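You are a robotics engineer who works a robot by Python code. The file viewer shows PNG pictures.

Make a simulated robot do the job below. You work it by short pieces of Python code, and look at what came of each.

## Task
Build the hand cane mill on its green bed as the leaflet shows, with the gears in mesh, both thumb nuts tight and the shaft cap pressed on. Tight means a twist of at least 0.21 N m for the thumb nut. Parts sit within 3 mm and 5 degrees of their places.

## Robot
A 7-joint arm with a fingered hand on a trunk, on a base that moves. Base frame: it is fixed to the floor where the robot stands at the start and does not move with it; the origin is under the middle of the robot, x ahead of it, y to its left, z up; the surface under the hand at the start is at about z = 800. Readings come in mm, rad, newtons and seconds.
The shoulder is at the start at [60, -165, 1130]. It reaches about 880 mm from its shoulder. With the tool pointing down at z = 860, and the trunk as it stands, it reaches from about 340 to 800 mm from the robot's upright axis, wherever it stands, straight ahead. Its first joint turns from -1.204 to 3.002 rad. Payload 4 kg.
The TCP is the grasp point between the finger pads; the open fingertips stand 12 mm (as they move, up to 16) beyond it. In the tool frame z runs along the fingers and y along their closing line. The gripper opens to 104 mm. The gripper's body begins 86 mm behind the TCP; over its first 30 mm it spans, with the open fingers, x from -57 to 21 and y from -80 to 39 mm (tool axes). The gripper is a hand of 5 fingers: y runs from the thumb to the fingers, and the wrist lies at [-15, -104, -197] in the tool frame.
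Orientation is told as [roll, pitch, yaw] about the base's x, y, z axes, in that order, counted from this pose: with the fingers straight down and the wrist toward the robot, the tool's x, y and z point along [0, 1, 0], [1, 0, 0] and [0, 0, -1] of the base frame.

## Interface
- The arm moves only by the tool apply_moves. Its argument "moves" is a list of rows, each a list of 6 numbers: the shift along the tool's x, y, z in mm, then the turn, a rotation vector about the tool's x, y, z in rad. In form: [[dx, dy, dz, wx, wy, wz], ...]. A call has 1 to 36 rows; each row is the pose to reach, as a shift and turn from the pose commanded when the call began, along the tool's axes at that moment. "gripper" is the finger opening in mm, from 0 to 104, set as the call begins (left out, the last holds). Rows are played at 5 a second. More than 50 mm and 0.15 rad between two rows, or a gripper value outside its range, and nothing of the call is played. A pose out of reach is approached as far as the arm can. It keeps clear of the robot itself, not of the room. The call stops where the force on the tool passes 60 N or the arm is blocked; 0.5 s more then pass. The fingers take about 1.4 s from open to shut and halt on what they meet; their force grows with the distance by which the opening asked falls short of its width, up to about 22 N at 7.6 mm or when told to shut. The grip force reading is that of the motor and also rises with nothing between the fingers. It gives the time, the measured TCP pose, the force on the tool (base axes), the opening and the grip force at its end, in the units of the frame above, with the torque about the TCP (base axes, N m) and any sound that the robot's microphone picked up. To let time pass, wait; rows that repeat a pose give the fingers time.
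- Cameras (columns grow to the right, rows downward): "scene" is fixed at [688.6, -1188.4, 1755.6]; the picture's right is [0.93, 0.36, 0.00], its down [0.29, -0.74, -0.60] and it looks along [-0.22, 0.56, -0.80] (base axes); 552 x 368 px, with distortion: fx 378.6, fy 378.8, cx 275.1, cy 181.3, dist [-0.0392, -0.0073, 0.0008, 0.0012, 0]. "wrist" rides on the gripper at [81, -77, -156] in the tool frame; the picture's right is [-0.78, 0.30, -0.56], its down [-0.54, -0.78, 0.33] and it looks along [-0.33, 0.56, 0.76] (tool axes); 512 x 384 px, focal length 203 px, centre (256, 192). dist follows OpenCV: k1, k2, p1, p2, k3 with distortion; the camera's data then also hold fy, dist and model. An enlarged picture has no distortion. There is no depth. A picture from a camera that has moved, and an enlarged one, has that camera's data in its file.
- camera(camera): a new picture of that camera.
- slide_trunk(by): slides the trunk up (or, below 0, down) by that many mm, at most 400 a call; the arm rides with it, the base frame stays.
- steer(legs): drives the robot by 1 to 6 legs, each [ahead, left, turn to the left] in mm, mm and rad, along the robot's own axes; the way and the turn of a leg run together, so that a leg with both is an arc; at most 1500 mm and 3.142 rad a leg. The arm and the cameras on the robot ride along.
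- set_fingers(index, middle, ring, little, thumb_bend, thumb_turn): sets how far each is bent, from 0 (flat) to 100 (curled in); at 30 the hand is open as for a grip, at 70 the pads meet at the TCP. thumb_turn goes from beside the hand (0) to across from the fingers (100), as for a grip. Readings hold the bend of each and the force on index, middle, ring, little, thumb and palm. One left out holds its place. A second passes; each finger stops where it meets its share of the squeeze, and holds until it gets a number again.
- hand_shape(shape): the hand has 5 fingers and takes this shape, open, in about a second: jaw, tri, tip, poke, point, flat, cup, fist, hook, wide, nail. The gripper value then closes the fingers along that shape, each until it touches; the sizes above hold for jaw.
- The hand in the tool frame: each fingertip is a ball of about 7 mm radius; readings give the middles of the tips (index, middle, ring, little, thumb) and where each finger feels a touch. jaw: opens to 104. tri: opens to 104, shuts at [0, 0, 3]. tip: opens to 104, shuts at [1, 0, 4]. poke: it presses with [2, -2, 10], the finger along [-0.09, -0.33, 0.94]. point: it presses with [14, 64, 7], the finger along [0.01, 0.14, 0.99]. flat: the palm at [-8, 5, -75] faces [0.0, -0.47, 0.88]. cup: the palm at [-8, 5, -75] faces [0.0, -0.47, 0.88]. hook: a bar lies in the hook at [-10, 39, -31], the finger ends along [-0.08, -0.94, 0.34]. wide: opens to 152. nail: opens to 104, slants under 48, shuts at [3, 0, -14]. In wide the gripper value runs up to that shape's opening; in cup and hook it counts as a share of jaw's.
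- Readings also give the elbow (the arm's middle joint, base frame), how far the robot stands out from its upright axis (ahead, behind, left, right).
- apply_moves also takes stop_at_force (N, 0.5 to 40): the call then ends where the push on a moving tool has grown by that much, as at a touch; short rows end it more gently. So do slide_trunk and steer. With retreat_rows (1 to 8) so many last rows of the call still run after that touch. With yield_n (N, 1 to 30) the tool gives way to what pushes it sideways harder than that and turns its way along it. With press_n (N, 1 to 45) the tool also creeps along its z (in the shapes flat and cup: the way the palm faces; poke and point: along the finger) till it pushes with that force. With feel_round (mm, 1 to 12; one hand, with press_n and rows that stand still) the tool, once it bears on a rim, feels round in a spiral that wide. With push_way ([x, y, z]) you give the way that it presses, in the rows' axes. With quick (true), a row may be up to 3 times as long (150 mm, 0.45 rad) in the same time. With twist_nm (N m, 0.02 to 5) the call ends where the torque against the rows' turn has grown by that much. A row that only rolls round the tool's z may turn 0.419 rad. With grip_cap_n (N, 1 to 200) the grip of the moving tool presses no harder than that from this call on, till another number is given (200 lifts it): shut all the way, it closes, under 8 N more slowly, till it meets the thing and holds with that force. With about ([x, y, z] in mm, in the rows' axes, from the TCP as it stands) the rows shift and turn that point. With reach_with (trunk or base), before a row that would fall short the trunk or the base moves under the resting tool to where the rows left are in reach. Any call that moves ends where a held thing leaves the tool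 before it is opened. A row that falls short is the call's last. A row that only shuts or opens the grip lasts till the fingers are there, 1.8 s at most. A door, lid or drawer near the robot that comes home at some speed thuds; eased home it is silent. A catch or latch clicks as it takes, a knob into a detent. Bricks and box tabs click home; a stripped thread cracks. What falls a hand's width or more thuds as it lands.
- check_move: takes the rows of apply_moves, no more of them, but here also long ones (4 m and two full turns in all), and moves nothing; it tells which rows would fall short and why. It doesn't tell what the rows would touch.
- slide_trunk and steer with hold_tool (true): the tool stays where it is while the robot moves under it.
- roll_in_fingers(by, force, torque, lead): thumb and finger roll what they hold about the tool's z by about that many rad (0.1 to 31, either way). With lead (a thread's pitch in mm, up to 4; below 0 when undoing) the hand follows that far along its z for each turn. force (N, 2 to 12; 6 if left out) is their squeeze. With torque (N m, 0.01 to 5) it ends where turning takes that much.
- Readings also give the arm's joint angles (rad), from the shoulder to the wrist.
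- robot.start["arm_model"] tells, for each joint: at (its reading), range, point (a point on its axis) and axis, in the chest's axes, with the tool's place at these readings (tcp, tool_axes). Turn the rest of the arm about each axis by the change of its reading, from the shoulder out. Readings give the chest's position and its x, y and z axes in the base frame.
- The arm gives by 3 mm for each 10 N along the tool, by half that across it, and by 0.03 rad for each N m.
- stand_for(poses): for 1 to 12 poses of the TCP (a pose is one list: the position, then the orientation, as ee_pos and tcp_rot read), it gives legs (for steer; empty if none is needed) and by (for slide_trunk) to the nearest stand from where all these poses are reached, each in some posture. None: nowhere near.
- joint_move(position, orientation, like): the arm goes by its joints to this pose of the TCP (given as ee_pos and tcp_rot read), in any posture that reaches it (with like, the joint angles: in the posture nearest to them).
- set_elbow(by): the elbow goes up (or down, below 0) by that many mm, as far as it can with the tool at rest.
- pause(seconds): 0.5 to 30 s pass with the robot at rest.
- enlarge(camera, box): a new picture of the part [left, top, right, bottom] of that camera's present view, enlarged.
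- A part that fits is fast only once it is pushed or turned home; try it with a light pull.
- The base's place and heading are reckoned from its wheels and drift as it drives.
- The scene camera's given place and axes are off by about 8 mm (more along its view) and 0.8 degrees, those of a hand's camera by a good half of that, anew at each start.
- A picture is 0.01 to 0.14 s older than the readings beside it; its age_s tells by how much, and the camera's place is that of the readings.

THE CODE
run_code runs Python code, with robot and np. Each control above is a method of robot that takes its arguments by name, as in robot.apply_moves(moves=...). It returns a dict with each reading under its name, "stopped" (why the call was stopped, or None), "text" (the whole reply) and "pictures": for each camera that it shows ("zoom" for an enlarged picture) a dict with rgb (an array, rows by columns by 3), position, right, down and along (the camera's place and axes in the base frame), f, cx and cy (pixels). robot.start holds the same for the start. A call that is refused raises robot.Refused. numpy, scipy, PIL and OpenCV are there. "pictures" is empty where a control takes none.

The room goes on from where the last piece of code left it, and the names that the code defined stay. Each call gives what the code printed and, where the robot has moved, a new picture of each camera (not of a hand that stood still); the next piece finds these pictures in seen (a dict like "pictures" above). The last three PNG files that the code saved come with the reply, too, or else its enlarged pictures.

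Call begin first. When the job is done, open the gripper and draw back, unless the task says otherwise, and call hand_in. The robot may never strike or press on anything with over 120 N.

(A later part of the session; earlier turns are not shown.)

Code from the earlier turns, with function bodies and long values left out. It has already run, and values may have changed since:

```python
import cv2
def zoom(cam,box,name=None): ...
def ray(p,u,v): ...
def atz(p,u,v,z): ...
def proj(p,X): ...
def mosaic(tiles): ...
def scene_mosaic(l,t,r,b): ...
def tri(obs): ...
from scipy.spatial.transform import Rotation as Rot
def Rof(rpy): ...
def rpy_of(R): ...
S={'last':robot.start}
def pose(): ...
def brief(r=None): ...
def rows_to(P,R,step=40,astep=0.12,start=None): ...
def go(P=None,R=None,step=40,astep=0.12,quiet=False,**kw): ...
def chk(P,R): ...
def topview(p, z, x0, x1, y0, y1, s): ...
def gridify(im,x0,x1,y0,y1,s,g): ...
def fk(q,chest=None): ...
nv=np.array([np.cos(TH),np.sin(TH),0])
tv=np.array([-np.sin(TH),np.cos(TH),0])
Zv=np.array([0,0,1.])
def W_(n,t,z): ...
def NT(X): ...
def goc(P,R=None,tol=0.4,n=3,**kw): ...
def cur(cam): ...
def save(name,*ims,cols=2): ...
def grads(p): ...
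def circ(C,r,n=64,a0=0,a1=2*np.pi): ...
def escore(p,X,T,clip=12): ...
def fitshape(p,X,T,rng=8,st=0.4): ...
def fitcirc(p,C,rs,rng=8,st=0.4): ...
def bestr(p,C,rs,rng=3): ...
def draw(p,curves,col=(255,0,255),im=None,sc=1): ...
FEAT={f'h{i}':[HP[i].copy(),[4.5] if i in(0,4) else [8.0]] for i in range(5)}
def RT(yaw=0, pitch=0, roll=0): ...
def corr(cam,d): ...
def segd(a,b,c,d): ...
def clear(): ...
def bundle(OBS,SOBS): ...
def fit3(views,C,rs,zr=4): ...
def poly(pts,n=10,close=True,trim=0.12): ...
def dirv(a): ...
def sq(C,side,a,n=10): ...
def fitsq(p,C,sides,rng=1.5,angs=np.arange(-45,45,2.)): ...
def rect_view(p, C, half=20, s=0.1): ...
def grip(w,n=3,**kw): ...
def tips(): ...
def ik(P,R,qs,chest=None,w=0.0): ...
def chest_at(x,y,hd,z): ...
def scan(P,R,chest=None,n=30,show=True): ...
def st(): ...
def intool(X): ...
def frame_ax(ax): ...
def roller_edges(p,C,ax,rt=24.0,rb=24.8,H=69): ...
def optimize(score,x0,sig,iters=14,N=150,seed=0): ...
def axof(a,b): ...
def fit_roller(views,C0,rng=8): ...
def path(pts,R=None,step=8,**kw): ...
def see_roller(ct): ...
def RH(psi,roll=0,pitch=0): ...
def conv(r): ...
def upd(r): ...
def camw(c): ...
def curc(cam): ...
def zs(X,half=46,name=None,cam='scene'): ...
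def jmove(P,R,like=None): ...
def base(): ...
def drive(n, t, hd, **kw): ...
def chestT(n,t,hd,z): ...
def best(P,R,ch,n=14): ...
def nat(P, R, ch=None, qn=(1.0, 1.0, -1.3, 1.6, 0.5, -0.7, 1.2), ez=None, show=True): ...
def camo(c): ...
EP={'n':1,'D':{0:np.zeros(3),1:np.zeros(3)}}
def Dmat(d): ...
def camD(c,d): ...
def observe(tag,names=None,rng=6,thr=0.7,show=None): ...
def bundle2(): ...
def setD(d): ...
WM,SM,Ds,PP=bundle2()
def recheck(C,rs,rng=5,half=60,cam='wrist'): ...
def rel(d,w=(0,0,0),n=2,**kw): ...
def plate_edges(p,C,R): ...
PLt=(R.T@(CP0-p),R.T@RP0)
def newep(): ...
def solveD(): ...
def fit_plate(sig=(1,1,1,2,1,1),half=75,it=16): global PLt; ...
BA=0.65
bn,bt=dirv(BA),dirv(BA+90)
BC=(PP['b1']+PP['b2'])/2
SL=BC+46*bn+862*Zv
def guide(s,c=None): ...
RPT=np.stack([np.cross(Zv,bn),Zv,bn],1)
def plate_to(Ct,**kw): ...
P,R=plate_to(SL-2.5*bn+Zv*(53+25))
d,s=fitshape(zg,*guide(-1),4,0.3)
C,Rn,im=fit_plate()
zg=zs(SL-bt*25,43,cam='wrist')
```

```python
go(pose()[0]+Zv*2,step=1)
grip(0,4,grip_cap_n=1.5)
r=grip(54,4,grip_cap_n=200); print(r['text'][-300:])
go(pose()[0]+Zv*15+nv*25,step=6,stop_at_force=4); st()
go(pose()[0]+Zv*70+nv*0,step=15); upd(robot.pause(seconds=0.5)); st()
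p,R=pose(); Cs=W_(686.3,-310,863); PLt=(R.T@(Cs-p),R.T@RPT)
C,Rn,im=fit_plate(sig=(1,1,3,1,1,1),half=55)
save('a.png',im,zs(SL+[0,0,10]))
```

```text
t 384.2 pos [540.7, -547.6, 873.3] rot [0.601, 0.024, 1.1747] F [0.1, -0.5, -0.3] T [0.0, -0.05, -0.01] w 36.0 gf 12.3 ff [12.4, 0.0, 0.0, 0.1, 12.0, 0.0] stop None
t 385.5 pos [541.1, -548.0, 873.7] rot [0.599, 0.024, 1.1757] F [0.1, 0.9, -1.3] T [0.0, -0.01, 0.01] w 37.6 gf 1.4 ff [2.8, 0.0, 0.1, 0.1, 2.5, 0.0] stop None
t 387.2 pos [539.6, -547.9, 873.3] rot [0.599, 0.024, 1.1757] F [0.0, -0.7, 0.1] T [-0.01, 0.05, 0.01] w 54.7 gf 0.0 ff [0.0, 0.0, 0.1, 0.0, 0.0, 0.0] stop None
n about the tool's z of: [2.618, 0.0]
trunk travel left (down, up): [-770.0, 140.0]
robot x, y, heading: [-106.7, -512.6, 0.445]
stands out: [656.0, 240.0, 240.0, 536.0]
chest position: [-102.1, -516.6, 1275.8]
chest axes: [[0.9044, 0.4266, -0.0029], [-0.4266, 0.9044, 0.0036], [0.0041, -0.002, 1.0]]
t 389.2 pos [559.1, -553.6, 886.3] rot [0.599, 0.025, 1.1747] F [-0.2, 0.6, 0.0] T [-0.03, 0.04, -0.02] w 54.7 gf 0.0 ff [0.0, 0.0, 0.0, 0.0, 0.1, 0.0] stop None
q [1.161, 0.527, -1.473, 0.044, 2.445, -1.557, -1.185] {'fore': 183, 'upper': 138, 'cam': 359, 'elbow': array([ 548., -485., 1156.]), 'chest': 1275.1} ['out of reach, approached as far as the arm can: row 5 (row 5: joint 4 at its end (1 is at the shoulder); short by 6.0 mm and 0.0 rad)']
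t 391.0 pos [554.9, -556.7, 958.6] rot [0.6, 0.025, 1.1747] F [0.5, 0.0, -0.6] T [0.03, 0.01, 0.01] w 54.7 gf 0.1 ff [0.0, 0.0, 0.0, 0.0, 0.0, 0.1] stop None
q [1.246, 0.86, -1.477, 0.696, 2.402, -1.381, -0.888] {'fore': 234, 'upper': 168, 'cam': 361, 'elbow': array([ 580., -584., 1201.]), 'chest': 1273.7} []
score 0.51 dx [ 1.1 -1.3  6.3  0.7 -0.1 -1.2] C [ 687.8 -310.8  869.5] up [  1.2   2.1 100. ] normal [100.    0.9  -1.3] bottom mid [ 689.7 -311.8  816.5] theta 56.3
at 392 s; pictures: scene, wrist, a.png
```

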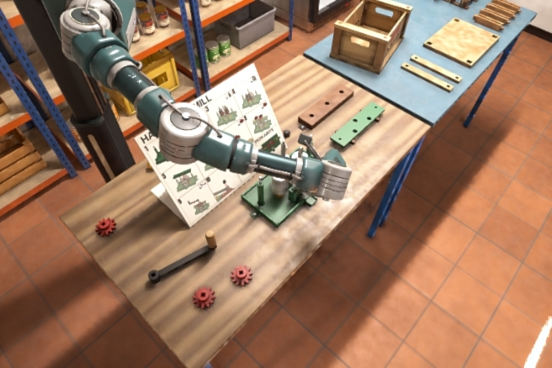

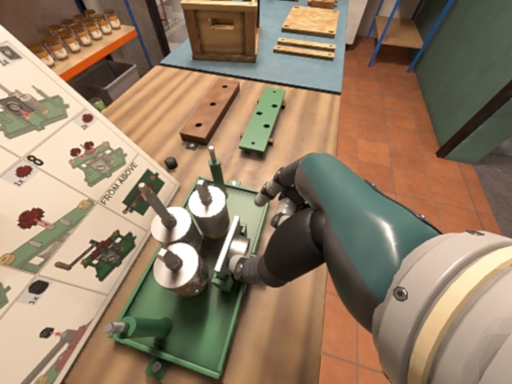

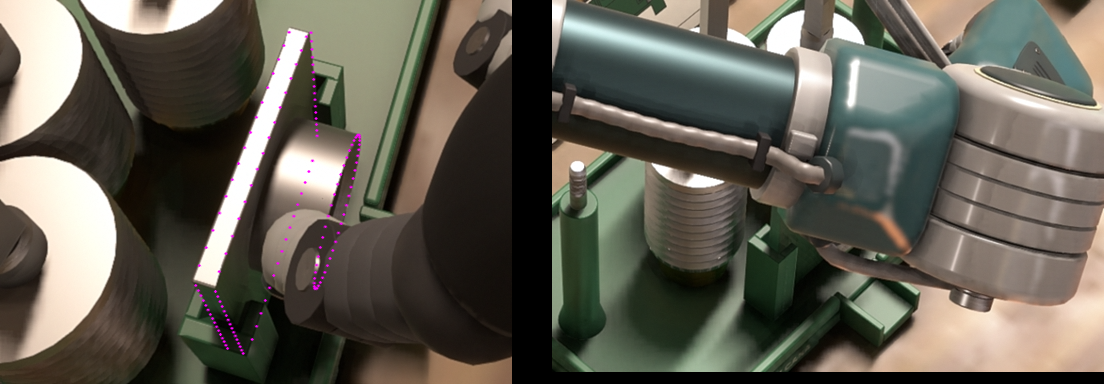

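```python
go(W_(700,-300,1080),RH(80,-10)); st()
upd(robot.slide_trunk(by=110)); st()
go(W_(640,-200,1200),RH(30,0)); st()
z=zs(SL+[0,0,0]); 
sc=lambda x: escore(z,*plate_edges(z,SL-2.5*bn+bn*x[1]+Zv*x[0],RPT)).mean()
print(sorted([(round(sc([a,b]),2),a,b) for a in np.arange(-4,12,0.5) for b in(-1,-0.5,0,0.5,1)])[-4:])
save('a.png',cv2.resize(z['rgb'],None,fx=2,fy=2,interpolation=cv2.INTER_CUBIC))
```

```text
t 393.7 pos [541.0, -538.3, 1075.3] rot [0.17, -0.002, 1.0197] F [-0.7, -0.7, 0.2] T [0.02, -0.02, 0.01] w 54.7 gf 0.1 ff [0.0, 0.0, 0.0, 0.0, 0.0, 0.0] stop None
q [1.546, 1.203, -1.552, 1.501, 1.916, -0.99, -0.323] {'fore': 282, 'upper': 200, 'cam': 303, 'elbow': array([ 571., -692., 1269.]), 'chest': 1273.4} []
q [1.573, 1.203, -1.587, 1.503, 1.927, -0.981, -0.326] {'fore': 372, 'upper': 312, 'cam': 377, 'elbow': array([ 572., -691., 1384.]), 'chest': 1383.9} []
t 398.0 pos [522.0, -422.2, 1200.7] rot [0.002, -0.004, 0.1467] F [-0.7, -0.3, 0.1] T [0.01, 0.0, -0.02] w 54.7 gf 0.1 ff [0.0, 0.0, 0.0, 0.0, 0.0, 0.1] stop None
q [1.688, 0.881, -1.693, 1.801, 1.007, -1.319, 1.314] {'fore': 368, 'upper': 325, 'cam': 322, 'elbow': array([ 588., -588., 1413.]), 'chest': 1388.5} []
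[(np.float64(0.64), np.float64(3.0), -0.5), (np.float64(0.65), np.float64(1.5), -1), (np.float64(0.65), np.float64(2.0), -0.5), (np.float64(0.65), np.float64(2.5), -0.5)]
at 398 s; pictures: scene, wrist, a.png
```

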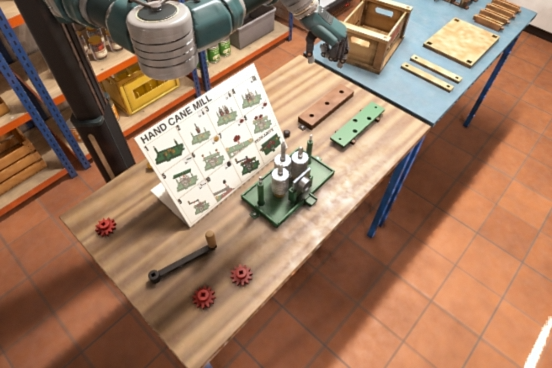

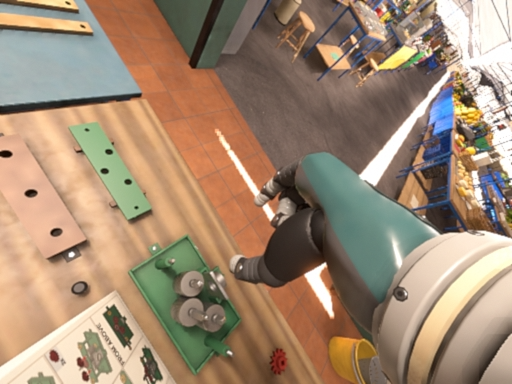

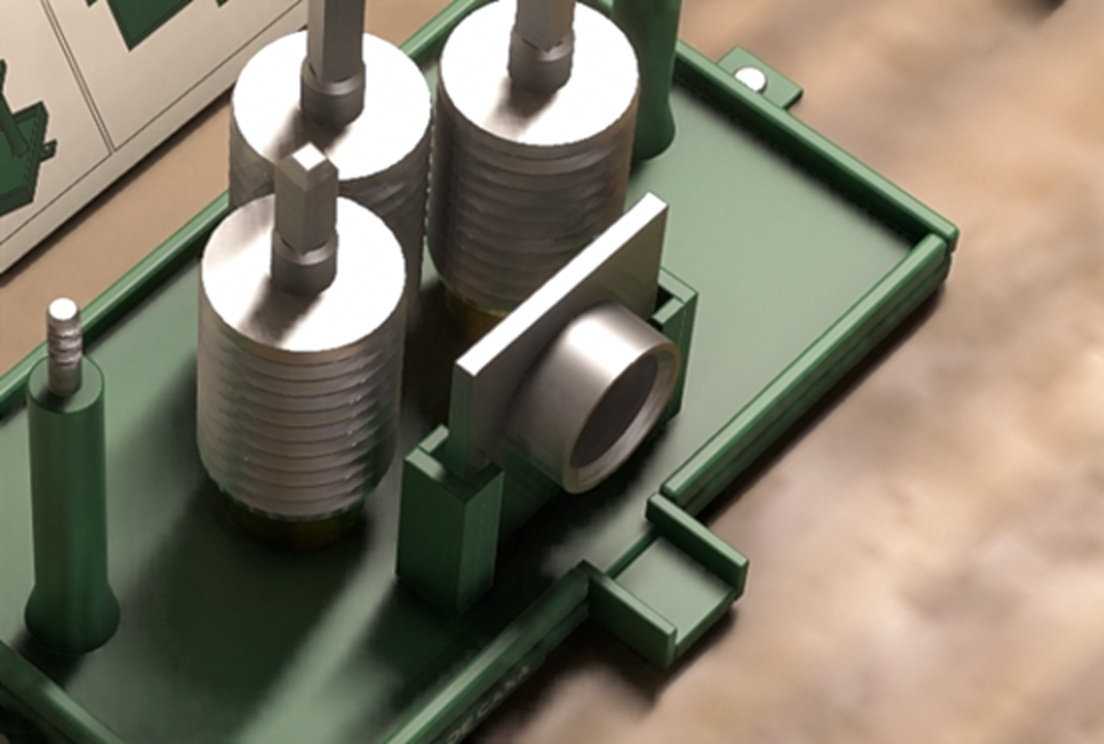

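```python
for b in[(-40,-40,10,1370),(-40,-60,21,1370),(-20,-20,0,1360)]:
    print(b)
    for P,R in[(W_(646,50,823),RH(0)),(W_(630,-310,1000),RH(0)),(W_(630,-310,917),RH(0)),(W_(293,-420,813),RH(-20)),(W_(275,-560,813),RH(-30)),(W_(275,-560,1150),RH(-30)),(W_(630,-417,930),RH(0)),(W_(630,-201,930),RH(0))]:
        q=nat(P,R,chestT(*b),(1.2,1.2,-1.6,1.6,0.7,-0.7,1.2))
```

```text
(-40, -40, 10, 1370)
   err 0.0 m 0.42 clr 144 [ 1.12  0.02 -2.08  0.55  0.92 -0.58  1.4 ] [ 341. -126. 1212.]
   err 0.0 m 0.83 clr 174 [ 1.31  1.1  -1.73  1.41  1.01 -0.64  0.83] [ 259. -450. 1325.]
   err 0.0 m 0.52 clr 123 [ 1.33  0.96 -2.04  1.24  0.92 -0.4   1.08] [ 292. -417. 1313.]
   err 0.0 m 0.71 clr 205 [-0.31  1.38 -0.9   1.8  -0.39 -0.7   2.26] [  92. -516. 1292.]
   err 0.0 m 0.35 clr 217 [-0.71  1.43 -0.55  1.51 -0.57 -0.46  2.65] [  79. -522. 1316.]
   err 0.0 m 0.20 clr 345 [ 1.19  2.37 -1.56  2.12  1.26 -0.66  0.69] [-120. -472. 1456.]
   err 0.0 m 0.60 clr 127 [ 1.28  1.07 -1.97  1.05  1.56 -0.3   0.32] [ 264. -443. 1313.]
   err 0.0 m 0.56 clr 135 [ 1.36  0.82 -2.01  1.36  0.75 -0.61  1.34] [ 321. -380. 1311.]
(-40, -60, 21, 1370)
   err 0.0 m 0.41 clr 152 [ 1.18  0.25 -2.16  0.77  0.85 -0.63  1.66] [ 381. -143. 1234.]
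   err 0.0 m 0.98 clr 177 [ 1.15  1.35 -1.59  1.53  0.93 -0.65  0.93] [ 270. -463. 1333.]
   err 0.0 m 0.63 clr 127 [ 1.23  1.21 -1.94  1.36  0.77 -0.43  1.22] [ 304. -433. 1319.]
   err 0.0 m 0.39 clr 197 [-0.48  1.44 -0.95  1.84 -0.51 -0.84  2.61] [ 176. -508. 1311.]
   err 0.1 m 0.00 clr 212 [-1.13  1.42 -0.36  1.54 -0.71 -0.62  3.  ] [ 151. -517. 1330.]
   err 0.1 m 0.00 clr 345 [ 0.55  2.57 -1.68  2.15  0.08 -0.07  2.17] [   9. -428. 1604.]
   err 0.0 m 0.71 clr 131 [ 1.15  1.32 -1.85  1.19  1.34 -0.28  0.55] [ 275. -459. 1325.]
   err 0.0 m 0.62 clr 139 [ 1.3   1.06 -1.95  1.48  0.65 -0.65  1.44] [ 338. -395. 1316.]
(-20, -20, 0, 1360)
   err 0.0 m 0.30 clr 139 [ 1.13 -0.1  -2.1   0.58  0.9  -0.6   1.37] [ 339. -129. 1206.]
   err 0.0 m 0.77 clr 172 [ 1.39  0.93 -1.8   1.39  1.06 -0.65  0.77] [ 253. -442. 1318.]
   err 0.0 m 0.47 clr 121 [ 1.39  0.79 -2.1   1.22  1.   -0.4   0.99] [ 285. -411. 1308.]
   err 0.0 m 0.70 clr 205 [-0.01  1.37 -1.09  1.81 -0.29 -0.64  2.03] [  48. -510. 1275.]
   err 0.0 m 0.67 clr 217 [-0.48  1.39 -0.57  1.51 -0.32 -0.35  2.18] [  21. -513. 1290.]
   err 0.0 m 0.38 clr 345 [ 1.31  2.18 -1.5   2.09  1.28 -0.8   0.6 ] [-133. -470. 1410.]
   err 0.0 m 0.54 clr 124 [ 1.35  0.9  -2.03  1.02  1.65 -0.33  0.22] [ 258. -435. 1305.]
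   err 0.0 m 0.50 clr 134 [ 1.42  0.66 -2.07  1.35  0.8  -0.6   1.3 ] [ 314. -375. 1309.]
at 398 s; pictures: none, as the robot has not moved
```

```python
drive(0,-440,21); drive(0,-10,21)
print(NT(pose()[0])); st()
go(W_(640,-60,1080),RH(0,0)); st(); upd(robot.pause(seconds=0.5))
newep(); ims=observe(40,['h0','h1','h2','h3','h4'],14,0.75); solveD()
```

```text
t 400.7 pos [447.7, -608.1, 1199.8] rot [0.003, -0.003, -0.3153] F [-0.4, -0.8, -0.2] T [0.04, 0.0, 0.0] w 54.7 gf 0.1 ff [0.0, 0.0, 0.0, 0.1, 0.1, 0.1] stop None
base [   0.5 -439.     0. ] 20.95779688711692 [665.0, 240.0, 240.0, 488.0]
t 403.8 pos [595.2, -217.0, 1200.4] rot [0.001, -0.003, -0.3233] F [0.5, 0.3, -0.5] T [0.0, 0.01, -0.02] w 54.7 gf 0.1 ff [0.0, 0.1, 0.0, 0.1, 0.1, 0.1] stop None
base [ -5.9 -15.9   0. ] 20.614022210038428 [665.0, 240.0, 240.0, 488.0]
[ 633.3   18.  1200.4]
q [1.688, 0.878, -1.691, 1.799, 1.007, -1.321, 1.316] {'fore': 341, 'upper': 337, 'cam': 406, 'elbow': array([ 414., -303., 1412.]), 'chest': 1388.7} []
t 405.0 pos [573.9, -292.0, 1078.3] rot [-0.002, 0.0, -0.3783] F [-0.8, 0.1, 0.4] T [0.04, -0.01, 0.0] w 54.7 gf 0.1 ff [0.0, 0.0, 0.0, 0.1, 0.1, 0.0] stop None
q [1.445, 1.018, -1.763, 1.784, 0.77, -1.1, 1.398] {'fore': 257, 'upper': 293, 'cam': 283, 'elbow': array([ 388., -341., 1365.]), 'chest': 1394.7} []
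40 h0:0.90[-3.8  0.2] h1:0.75[-3.4 -0. ] h2:0.76[-3.4 -0.3] h3:0.77[-3.2 -0.2] h4:0.86[-2.8 -0.4]
D [-4.1  4.9  4.8] res px 0.9 5
at 405 s; pictures: scene, wrist, 737_zoom.png, 738_zoom.png, 739_zoom.png
```

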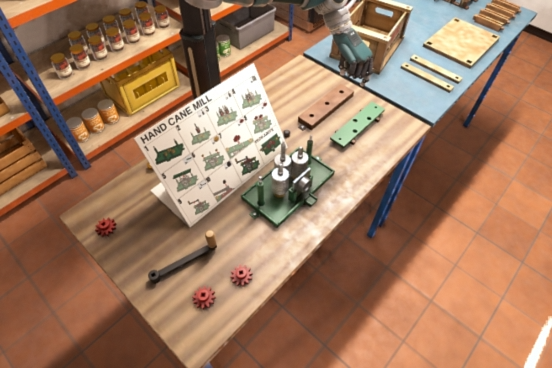

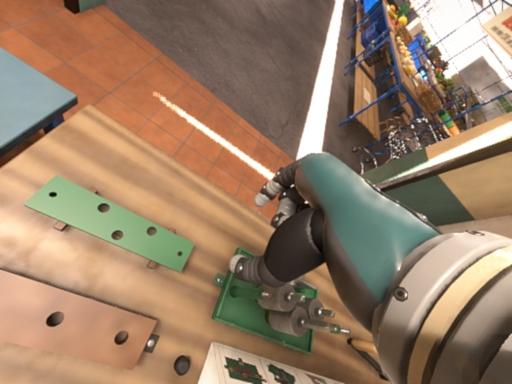

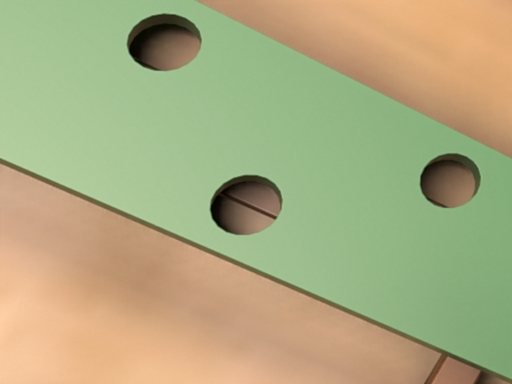

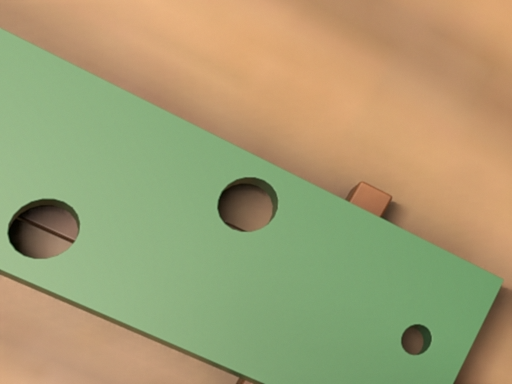

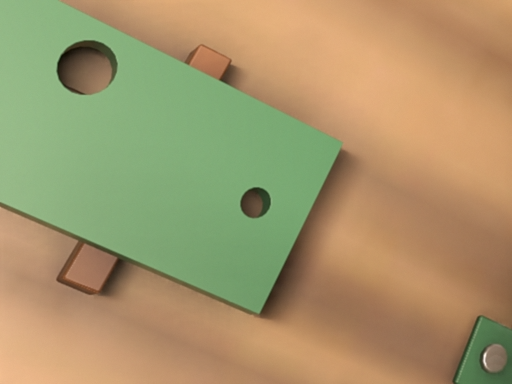

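```python
z=zs(PP['h2'],100,cam='wrist'); PC=(PP['h0']+PP['h4'])/2
rv=rect_view(z,PC,135,0.3)
SC=BC-14.7*bn
FEAT['sR']=[SC+bt*107.7+Zv*935.5,[3.0]]; FEAT['sL']=[SC-bt*107.7+Zv*935.5,[3.0]]
vw=[]
for i,(n,t,zz,psi) in enumerate([(640,-300,1060,0),(660,-420,1050,15),(600,-380,1070,35)]):
    go(W_(n,t,zz),RH(psi,0)); upd(robot.pause(seconds=0.5)); st(); observe(41+i,['r0','r1','r2','h4'],4,0.6)
    vw.append([zs(FEAT[k][0],43,cam='wrist') for k in('sR','sL')])
solveD()
go(W_(640,-60,1080),RH(0,0))
upd(robot.hand_shape(shape='tri')); grip(84,3); print(S['last']['fingertips'],S['last']['bend'])
r=upd(robot.set_fingers(ring=10,little=10)); print(r['fingertips'],r['bend'],r['shape'])
sv=[zs(FEAT[k][0]) for k in('sR','sL')]
save('a.png',rv); save('b.png',*[v[0] for v in vw],*[v[1] for v in vw],cols=3); save('c.png',*sv,zs(pose()[0]+[0,0,30],60),cols=3)
```

```text
t 407.4 pos [482.0, -516.8, 1059.9] rot [0.008, 0.001, -0.3822] F [-0.8, 0.1, -0.8] T [0.0, 0.02, -0.02] w 54.7 gf 0.1 ff [0.1, 0.0, 0.0, 0.1, 0.0, 0.0] stop None
q [1.34, 1.503, -1.735, 1.676, 0.993, -0.672, 0.869] {'fore': 231, 'upper': 333, 'cam': 229, 'elbow': array([ 266., -446., 1383.]), 'chest': 1395.3} []
41 h4:0.91[-2.1 -1.7] r0:0.72[-2.6 -1.2] r1:0.54[-3.3 -1.2] r2:0.85[-2.8 -1.1]
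t 409.5 pos [458.9, -632.3, 1047.9] rot [-0.004, -0.001, -0.1102] F [0.3, 0.4, 0.4] T [-0.05, 0.0, 0.02] w 54.7 gf 0.0 ff [0.0, 0.0, 0.0, 0.0, 0.0, 0.0] stop None
q [1.251, 1.501, -1.702, 1.223, 1.967, -0.52, -0.405] {'fore': 231, 'upper': 331, 'cam': 222, 'elbow': array([ 266., -448., 1380.]), 'chest': 1394.8} []
42 r0:0.85[-2.5 -2. ] r1:0.86[-3.1 -2.3] r2:0.87[-2.7 -1.9]
t 411.2 pos [417.7, -574.0, 1071.3] rot [-0.002, -0.003, 0.2268] F [0.0, 0.2, -0.1] T [0.02, 0.03, 0.0] w 54.7 gf 0.0 ff [0.1, 0.1, 0.0, 0.0, 0.0, 0.0] stop None
q [1.243, 1.648, -1.653, 1.449, 2.124, -0.625, -0.78] {'fore': 234, 'upper': 360, 'cam': 187, 'elbow': array([ 223., -468., 1394.]), 'chest': 1393.7} []
43 h4:0.93[-2.7 -0.5] r0:0.79[-3.  -0.2] r1:0.76[-3.8 -0.3] r2:0.77[-3.3 -0.1]
D [-1.1  4.6  7.7] res px 1.9 15
t 414.6 pos [574.8, -291.9, 1079.7] rot [0.002, 0.003, -0.3703] F [0.0, 0.3, -0.1] T [0.0, 0.0, 0.01] w 54.7 gf 0.1 ff [0.0, 0.1, 0.0, 0.0, 0.0, 0.0] stop None
t 417.5 pos [574.6, -292.4, 1079.9] rot [0.002, 0.003, -0.3703] F [-0.2, -0.1, -0.4] T [-0.02, -0.01, 0.01] w 84.4 gf 0.0 ff [0.0, 0.0, 0.0, 0.0, 0.1, 0.1] stop None
[[8.4, 49.0, 3.6], [-8.9, 49.3, 4.0], [-25.1, -6.9, -54.6], [-35.8, -8.1, -62.1], [0.2, -49.3, 2.8]] [38.0, 38.0, 95.0, 96.0, 38.0, 98.0]
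[[8.4, 49.0, 3.6], [-8.9, 49.3, 4.0], [-26.4, -0.1, -32.7], [-37.3, -2.9, -42.6], [0.2, -49.3, 2.8]] [38.0, 38.0, 82.0, 84.0, 38.0, 98.0] fingers
at 419 s; pictures: scene, wrist, a.png, b.png, c.png
```

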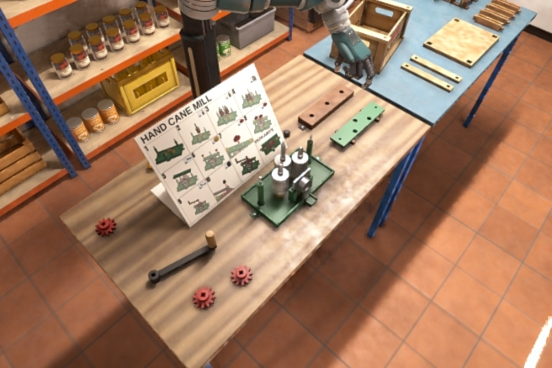

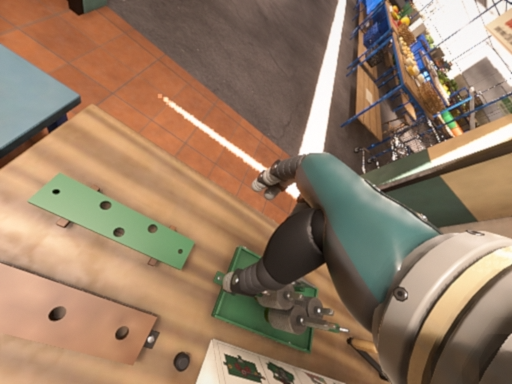

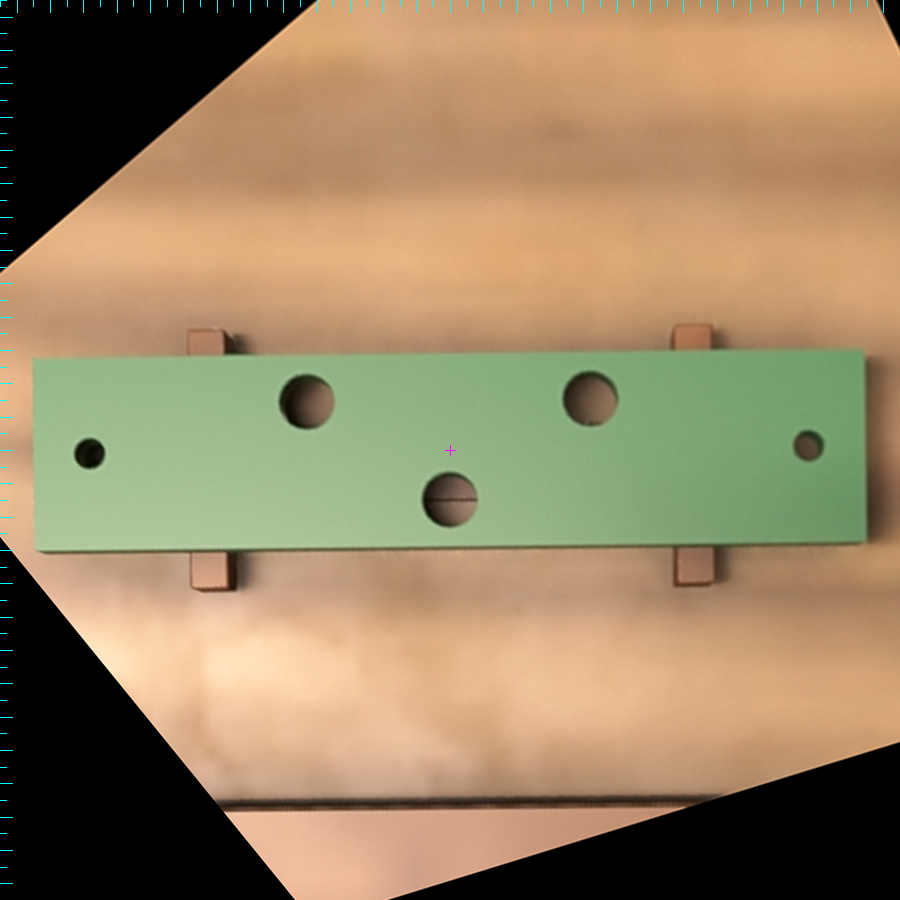

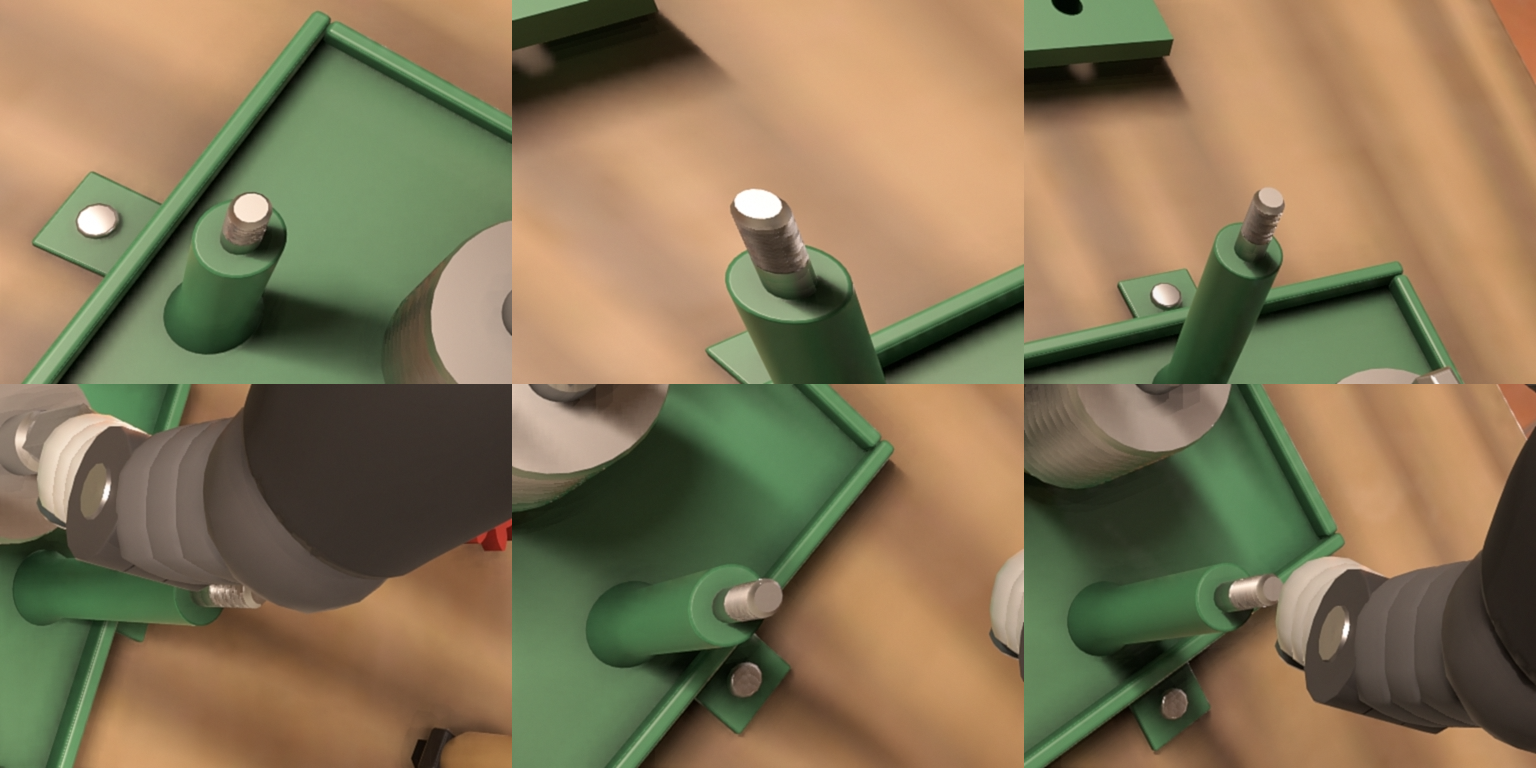

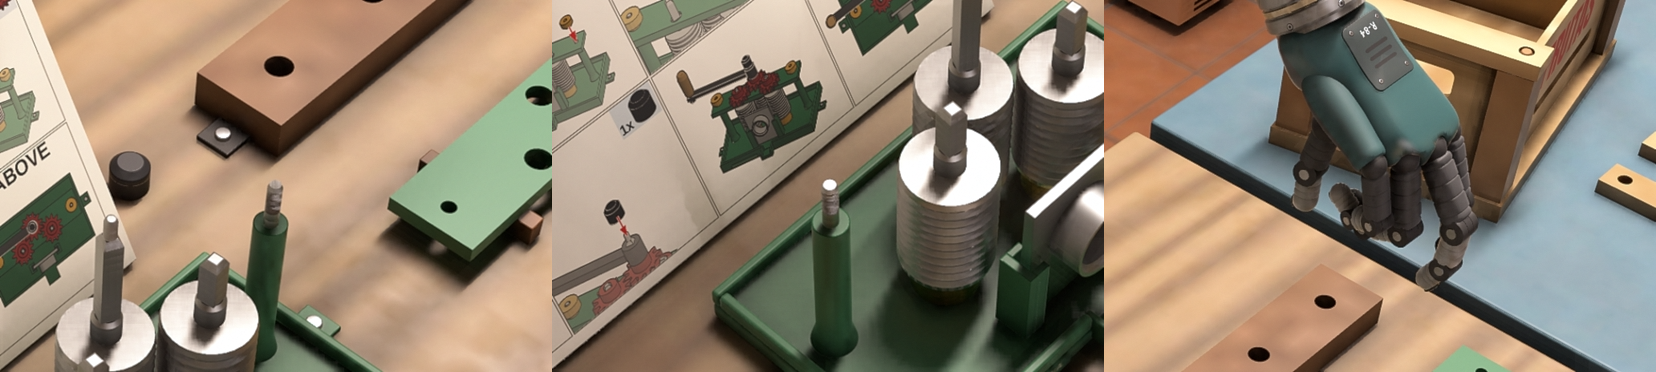

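```python
Dold=np.array([-4.1,4.9,4.8])
def redo(z,Dold):
    R,t=Dmat(Dold); raw=dict(z['raw']); raw['position']=R.T@(raw['position']-t)
    for k in('right','down','along'): raw[k]=R.T@raw[k]
    o=corr(camD(raw,EP['D'][EP['n']]),WM); o['rgb']=z['rgb']; return o
V=[[redo(z,Dold) for z in v] for v in vw]
for nm,obs in(('sR',[(V[0][0],252,207),(V[1][0],246,203),(V[2][0],245,198),(sv[0],275,184)]),('sL',[(V[1][1],256,213),(V[2][1],246,206),(sv[1],277,186)])):
    X,res=tri(obs); print(nm,NT(X),res,'pred',NT(FEAT[nm][0])); print('  wrist only',[NT(atz(*o,935.5))[:2] for o in obs])
r=upd(robot.pause(seconds=1.5)); print(r['fingertips'],r['bend'])
Pg=np.r_[PC[:2],824.0]; Rg=RH(0.65)
go(Pg+[0,0,120],Rg); st(); goc(Pg+[0,0,35],Rg,tol=0.8); st()
o=[recheck(PP[k],FEAT[k][1],4,43) for k in('h0','h1','h2')]
o2=[recheck(PP[k],FEAT[k][1],4,43,'scene') for k in('h4',)]
save('a.png',zs(Pg),zs(Pg,80,cam='wrist'))
```

```text
sR [ 628.3 -201.6  935.9] [0.6 0.7 1.1 0.4] pred [ 629.2 -201.7  935.5]
  wrist only [array([ 628.7, -202. ]), array([ 628.7, -202. ]), array([ 627.7, -200.6]), array([ 628.1, -200.8])]
sL [ 631.1 -417.6  934.8] [1.2 1.  0.4] pred [ 631.6 -417.1  935.5]
  wrist only [array([ 631.4, -418.6]), array([ 629.9, -416.7]), array([ 631.6, -417.5])]
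[[8.4, 49.0, 3.6], [-8.9, 49.3, 4.0], [-27.7, 43.3, -12.0], [-41.6, 32.3, -24.6], [0.2, -49.3, 2.8]] [38.0, 38.0, 46.0, 56.0, 38.0, 99.0]
t 421.8 pos [614.3, -194.4, 945.6] rot [0.001, 0.005, -0.3743] F [0.1, -0.2, -0.2] T [-0.01, 0.02, 0.02] w 84.2 gf 0.1 ff [0.0, 0.0, 0.0, 0.0, 0.1, 0.0] stop None
q [1.096, 0.661, -1.613, 1.449, 0.522, -1.065, 1.518] {'fore': 173, 'upper': 194, 'cam': 285, 'elbow': array([ 410., -240., 1265.]), 'chest': 1396.2} []
t 424.7 pos [618.0, -192.8, 857.9] rot [0.004, 0.0, -0.3633] F [-0.1, 0.2, 0.8] T [-0.03, -0.02, 0.02] w 84.5 gf 0.0 ff [0.1, 0.0, 0.1, 0.0, 0.0, 0.1] stop None
q [0.969, 0.534, -1.63, 1.178, 0.421, -0.883, 1.555] {'fore': 132, 'upper': 153, 'cam': 279, 'elbow': array([ 401., -205., 1224.]), 'chest': 1395.1} []
recheck wrist [-0.4  0.7  0. ] 0.8
recheck wrist [-0.3  1.   0. ] 0.61
recheck wrist [-0.1  0.9  0. ] 0.58
recheck scene [ 0.  -0.1  0. ] 0.93
at 425 s; pictures: scene, wrist, a.png
```

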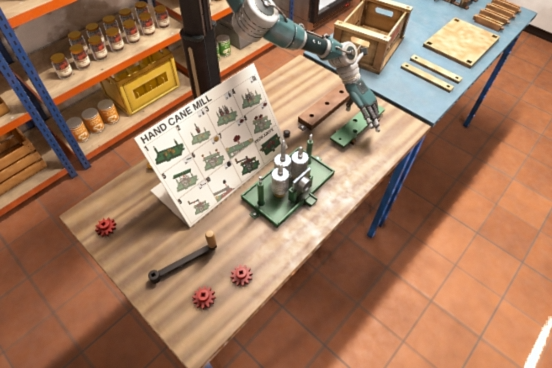

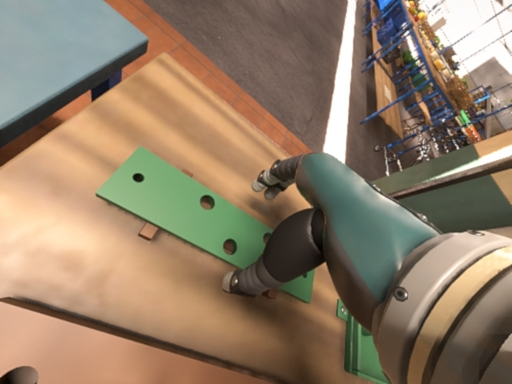

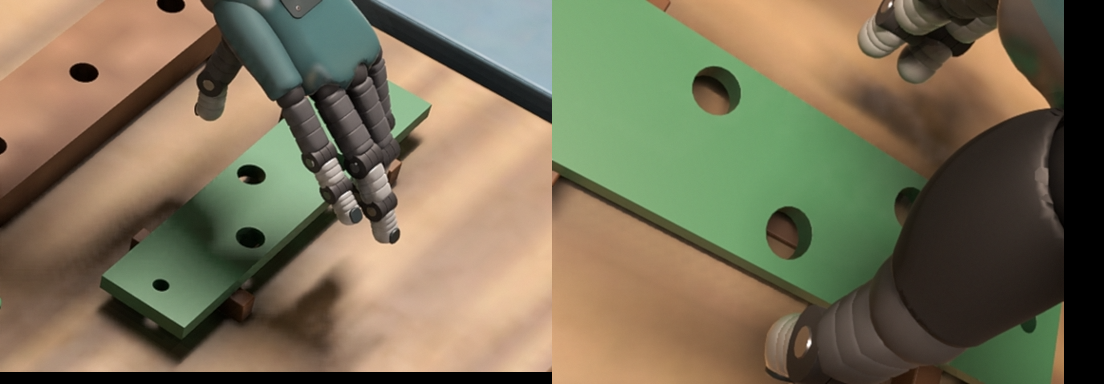

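```python
upd(robot.set_elbow(by=50)); st()
Pg2=Pg-nv*0.3+tv*1.2
goc(Pg2,Rg,tol=0.7,stop_at_force=4); st(); print([NT(x) for x in tips()])
r=upd(robot.set_fingers(index=70,middle=70,thumb_bend=70)); brief(r); print(r['fingertips'],r['bend'])
r=upd(robot.pause(seconds=1.5)); brief(r); print(r['fingertips'],r['bend'])
save('a.png',zs(Pg),zs(Pg,80,cam='wrist'))
```

```text
q [1.182, 0.482, -2.039, 1.178, 0.548, -0.787, 1.805] {'fore': 174, 'upper': 203, 'cam': 279, 'elbow': array([ 428., -183., 1270.]), 'chest': 1395.5} []
t 429.3 pos [619.8, -191.8, 824.1] rot [0.001, -0.003, -0.3603] F [0.2, -0.1, 0.0] T [0.02, -0.02, 0.04] w 84.5 gf 0.1 ff [0.0, 0.0, 0.1, 0.0, 0.1, 0.1] stop None
q [1.115, 0.417, -2.046, 1.037, 0.534, -0.721, 1.813] {'fore': 160, 'upper': 183, 'cam': 285, 'elbow': array([ 419., -162., 1248.]), 'chest': 1395.6} []
[array([695.7,  59.8, 820.7]), array([696.3,  42.5, 820.2]), array([733. ,  22.7, 837.3]), array([719.4,   1. , 854.4]), array([597.5,  49.9, 821.2])]
t 430.6 pos [619.1, -190.5, 826.7] rot [0.001, -0.001, -0.3603] F [-5.2, 1.2, 5.9] T [0.01, 0.05, 0.01] w 53.1 gf 13.5 ff [4.9, 5.8, 0.0, 0.0, 15.4, 0.0] stop None
[[9.3, 38.7, 7.1], [-11.9, 38.0, 9.2], [-29.4, 85.7, -13.0], [-50.8, 71.8, -30.1], [1.8, -28.8, 7.7]] [43.0, 44.0, 10.0, 7.0, 34.0, 98.0]
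t 432.1 pos [619.2, -190.4, 826.8] rot [0.001, 0.002, -0.3633] F [-4.9, 2.2, 5.8] T [0.02, 0.1, -0.03] w 53.2 gf 13.7 ff [5.0, 5.7, 0.1, 0.0, 15.6, 0.0] stop None
[[9.3, 38.7, 7.1], [-11.9, 38.0, 9.2], [-29.4, 85.7, -13.0], [-50.8, 71.8, -30.1], [1.8, -28.8, 7.7]] [44.0, 44.0, 10.0, 7.0, 33.0, 98.0]
at 432 s; pictures: scene, wrist, a.png
```

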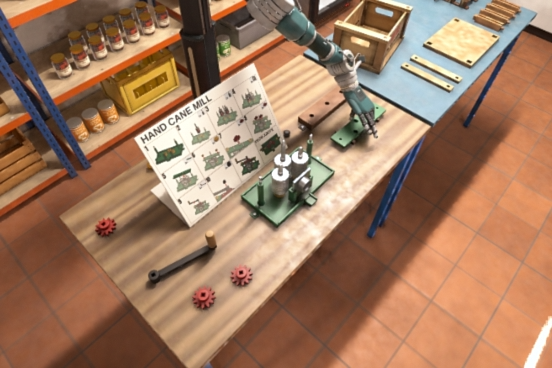

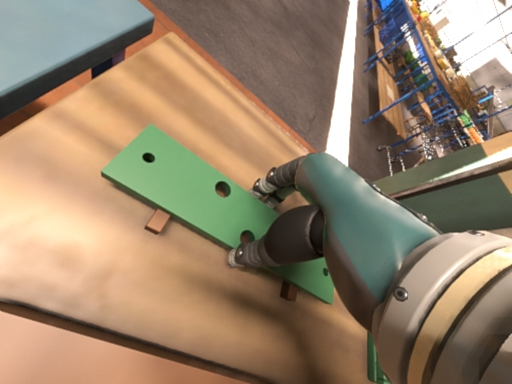

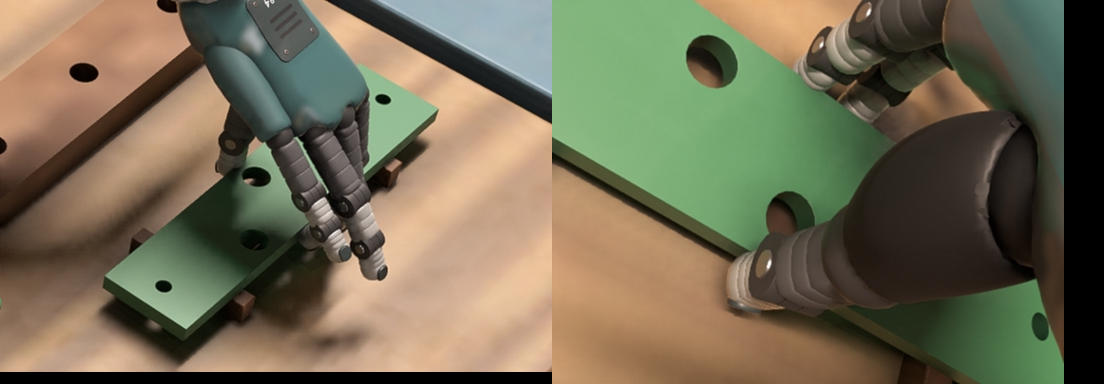

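```python
HO=np.array([[0,107.7,0],[14.9,42.5,0],[-15,0,0],[14.9,-42.5,0],[0,-107.7,0]],float)  # (across, along, up) from the top face's middle
def top_edges(p,C,R,holes=True):
    v=R.T@(p['position']-C); face=np.array([[29,125,0],[29,-125,0],[-29,-125,0],[-29,125,0]],float); X=[];T=[]
    for i in range(4):
        a,b=face[i],face[(i+1)%4]; n_=40 if i%2==0 else 12
        x,t_=poly([a,b],n_,False,0.03); X.append(x);T.append(t_)
        if (v-a)@np.cross([0,0,1],b-a)>0: X.append(x-[0,0,8]);T.append(t_)
    for h,r_ in zip(HO,[4.5,8,8,8,4.5]):
        x,t_=circ(h,r_,28); X.append(x);T.append(t_)
    return np.vstack(X)@R.T+C,np.vstack(T)@R.T
RB0=np.stack([bn,bt,Zv],1)
p,R=pose(); TPt=(R.T@(PC+nv*3-p),R.T@RB0)
def fit_top(sig=(2,1.5,1.5,1,1,1),it=16,scene=True):
    global TPt
    p,R=pose(); C0=p+R@TPt[0]; Rp=R@TPt[1]
    vs=[zs(C0+Rp@[0,75,0],75,cam='wrist'),zs(C0+Rp@[0,-80,0],43,cam='wrist')]
    if scene: vs+=[zs(C0+Rp@[0,-5,0],48)]
    def mk(x): return C0+x[:3],Rp@Rot.from_rotvec(np.radians(x[3:6])).as_matrix()
    def sc(x):
        C,Rn=mk(x); return sum(escore(v,*top_edges(v,C+(x[6:9] if i==2 else 0),Rn)).mean() for i,v in enumerate(vs))-0.004*np.sum(x[6:9]**2)
    x,s=optimize(sc,np.zeros(9),list(sig)+[0.7]*3,iters=it,N=160); C,Rn=mk(x); TPt=(R.T@(C-p),R.T@Rn)
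    rv=np.degrees(Rot.from_matrix(RB0.T@Rn).as_rotvec())
    print('t',S['last']['t'],'score %.2f'%s,'C',NT(C),'rot n,t,z',np.round(rv,2).tolist(),'scene off',NT(x[6:9]),'in tool',TPt[0])
    return C,Rn,[draw(v,[top_edges(v,C+(x[6:9] if i==2 else 0),Rn)[0]]) for i,v in enumerate(vs)]
C,Rn,im0=fit_top()
r=go(pose()[0]+[0,0,13],step=3); r=upd(robot.pause(seconds=0.6)); brief(r); print(r['fingertips'])
C,Rn,im1=fit_top()
r=upd(robot.pause(seconds=5)); brief(r); print(r['fingertips'])
C,Rn,im2=fit_top()
save('a.png',*im0,*im2,cols=3)
```

```text
t 432.1 score 1.20 C [650.1  51.2 823.4] rot n,t,z [-0.02, 0.22, -0.85] scene off [-1.2 -0.6  0.2] in tool [-0.4  4.3  3.4]
t 433.5 pos [619.6, -192.2, 837.2] rot [-0.001, 0.0, -0.3633] F [-0.6, 1.5, -8.5] T [0.01, 0.03, 0.01] w 53.0 gf 13.2 ff [6.8, 6.8, 0.0, 0.0, 13.6, 0.0] stop None
t 434.1 pos [620.0, -191.0, 838.4] rot [0.001, -0.0, -0.3633] F [0.0, 0.3, -9.5] T [0.02, 0.04, -0.02] w 53.0 gf 13.8 ff [6.7, 6.7, 0.0, 0.1, 13.6, 0.0] stop None
[[8.7, 40.0, 7.3], [-12.1, 39.2, 9.1], [-29.4, 85.7, -13.0], [-50.8, 71.8, -30.1], [1.7, -28.3, 5.9]]
t 434.1 score 1.20 C [652.9  52.6 833.5] rot n,t,z [1.18, 0.18, -1.01] scene off [-0.4 -1.1 -0.5] in tool [1.1 6.2 4.9]
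t 439.1 pos [620.1, -191.1, 838.3] rot [0.001, 0.0, -0.3613] F [0.4, -0.7, -10.2] T [0.03, 0.05, -0.01] w 53.0 gf 14.0 ff [6.7, 6.8, 0.0, 0.0, 13.5, 0.1] stop None
[[8.7, 40.0, 7.3], [-12.1, 39.2, 9.1], [-29.4, 85.7, -13.0], [-50.8, 71.8, -30.1], [1.7, -28.3, 5.9]]
t 439.1 score 1.19 C [653.   52.5 833.4] rot n,t,z [1.2, 0.19, -0.99] scene off [-0.4 -1.3 -0.2] in tool [1.1 6.2 4.9]
at 439 s; pictures: scene, wrist, a.png
```

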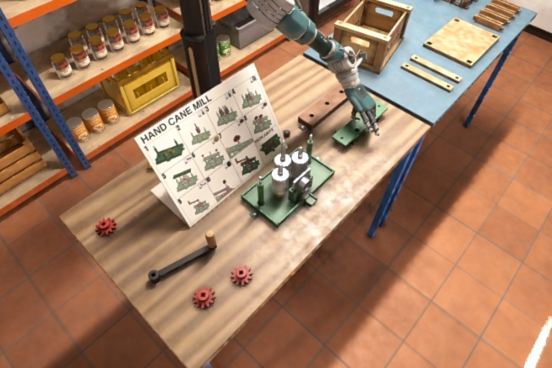

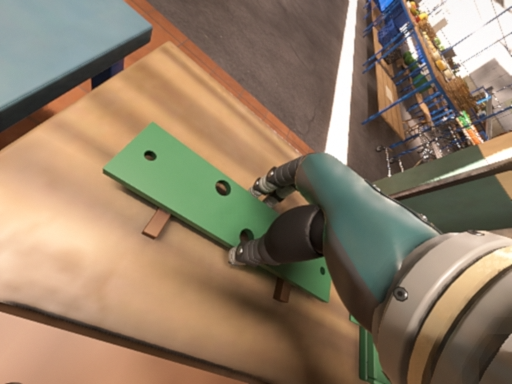

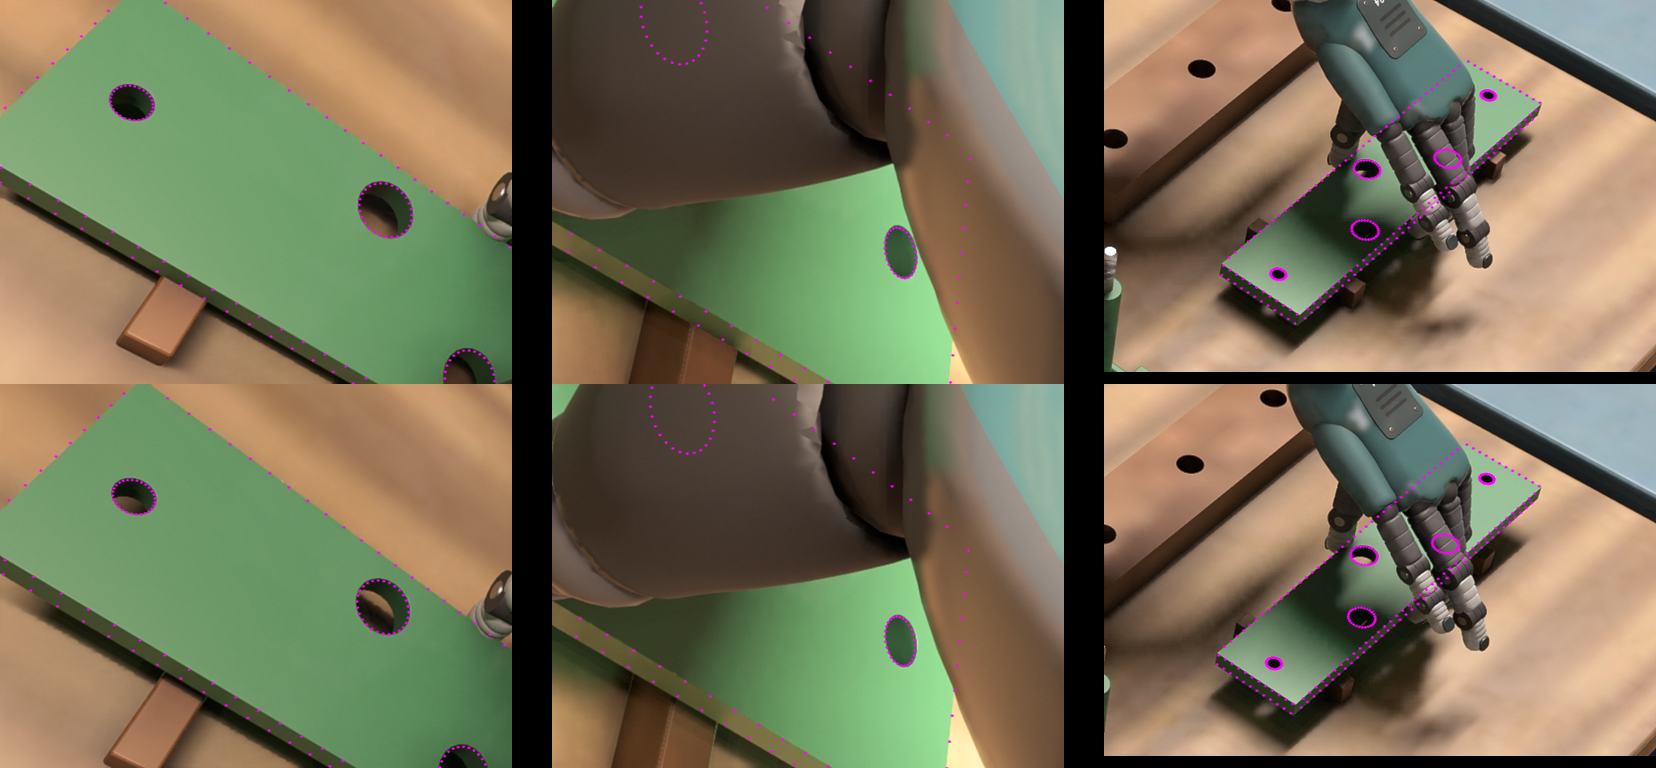

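```python
r=go(pose()[0]+[0,0,-15]-nv*4,step=3,stop_at_force=10); r=upd(robot.pause(seconds=0.5)); brief(r)
r=upd(robot.set_fingers(index=34,middle=34,thumb_bend=22)); brief(r); print(r['fingertips'])
go(pose()[0]+[0,0,40],step=10,stop_at_force=5)
upd(robot.hand_shape(shape='jaw')); r=grip(82,4); print(r['fingertips'],r['bend'])
p,R=pose(); TPt=(R.T@(PC+nv*2+tv*2-p),R.T@RB0)
C,Rn,im=fit_top(); save('a.png',*im,cols=3)
```

```text
t 441.1 pos [617.1, -189.6, 827.8] rot [-0.001, 0.0, -0.3613] F [-0.8, 0.1, -5.2] T [0.0, 0.04, 0.02] w 53.0 gf 13.8 ff [6.6, 6.8, 0.1, 0.1, 14.0, 0.0] stop stopped in row 6: the force on the tool changed by as much as was asked; the commanded pose now lies on the row's line, as far along as the tool got
t 441.6 pos [617.2, -189.7, 827.9] rot [-0.001, 0.0, -0.3613] F [-0.2, 0.1, -6.4] T [0.02, 0.02, 0.0] w 53.0 gf 14.1 ff [6.5, 6.7, 0.0, 0.0, 14.0, 0.0] stop None
t 442.9 pos [618.7, -191.8, 827.8] rot [0.0, -0.003, -0.3603] F [0.1, -0.3, -0.4] T [0.0, -0.02, 0.01] w 103.9 gf 0.0 ff [0.0, 0.0, 0.1, 0.0, 0.0, 0.0] stop None
[[7.2, 55.0, 4.6], [-10.5, 55.1, 4.1], [-29.4, 85.7, -13.0], [-50.8, 71.8, -30.1], [-4.5, -63.3, -0.1]]
t 444.8 pos [617.6, -189.8, 868.9] rot [0.0, -0.003, -0.3623] F [-0.1, -1.2, -0.3] T [-0.01, -0.03, 0.01] w 104.5 gf 0.1 ff [0.1, 0.0, 0.0, 0.0, 0.1, 0.0] stop None
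t 447.6 pos [617.8, -189.5, 868.7] rot [0.0, -0.003, -0.3623] F [-0.4, 0.3, -1.7] T [0.0, 0.0, 0.01] w 82.3 gf 0.1 ff [0.0, 0.1, 0.0, 0.0, 0.1, 0.1] stop None
[[4.7, 48.0, 5.7], [-9.9, 44.8, 4.1], [-28.1, 48.3, -0.3], [-43.2, 48.6, -15.1], [0.1, -39.4, 4.1]] [36.0, 41.0, 39.0, 39.0, 41.0, 99.0]
t 447.6 score 1.20 C [651.8  51.2 823.3] rot n,t,z [0.14, 0.26, -1.16] scene off [-0.9 -0.5  0.9] in tool [-0.8  7.5 45.4]
at 448 s; pictures: scene, wrist, a.png
```

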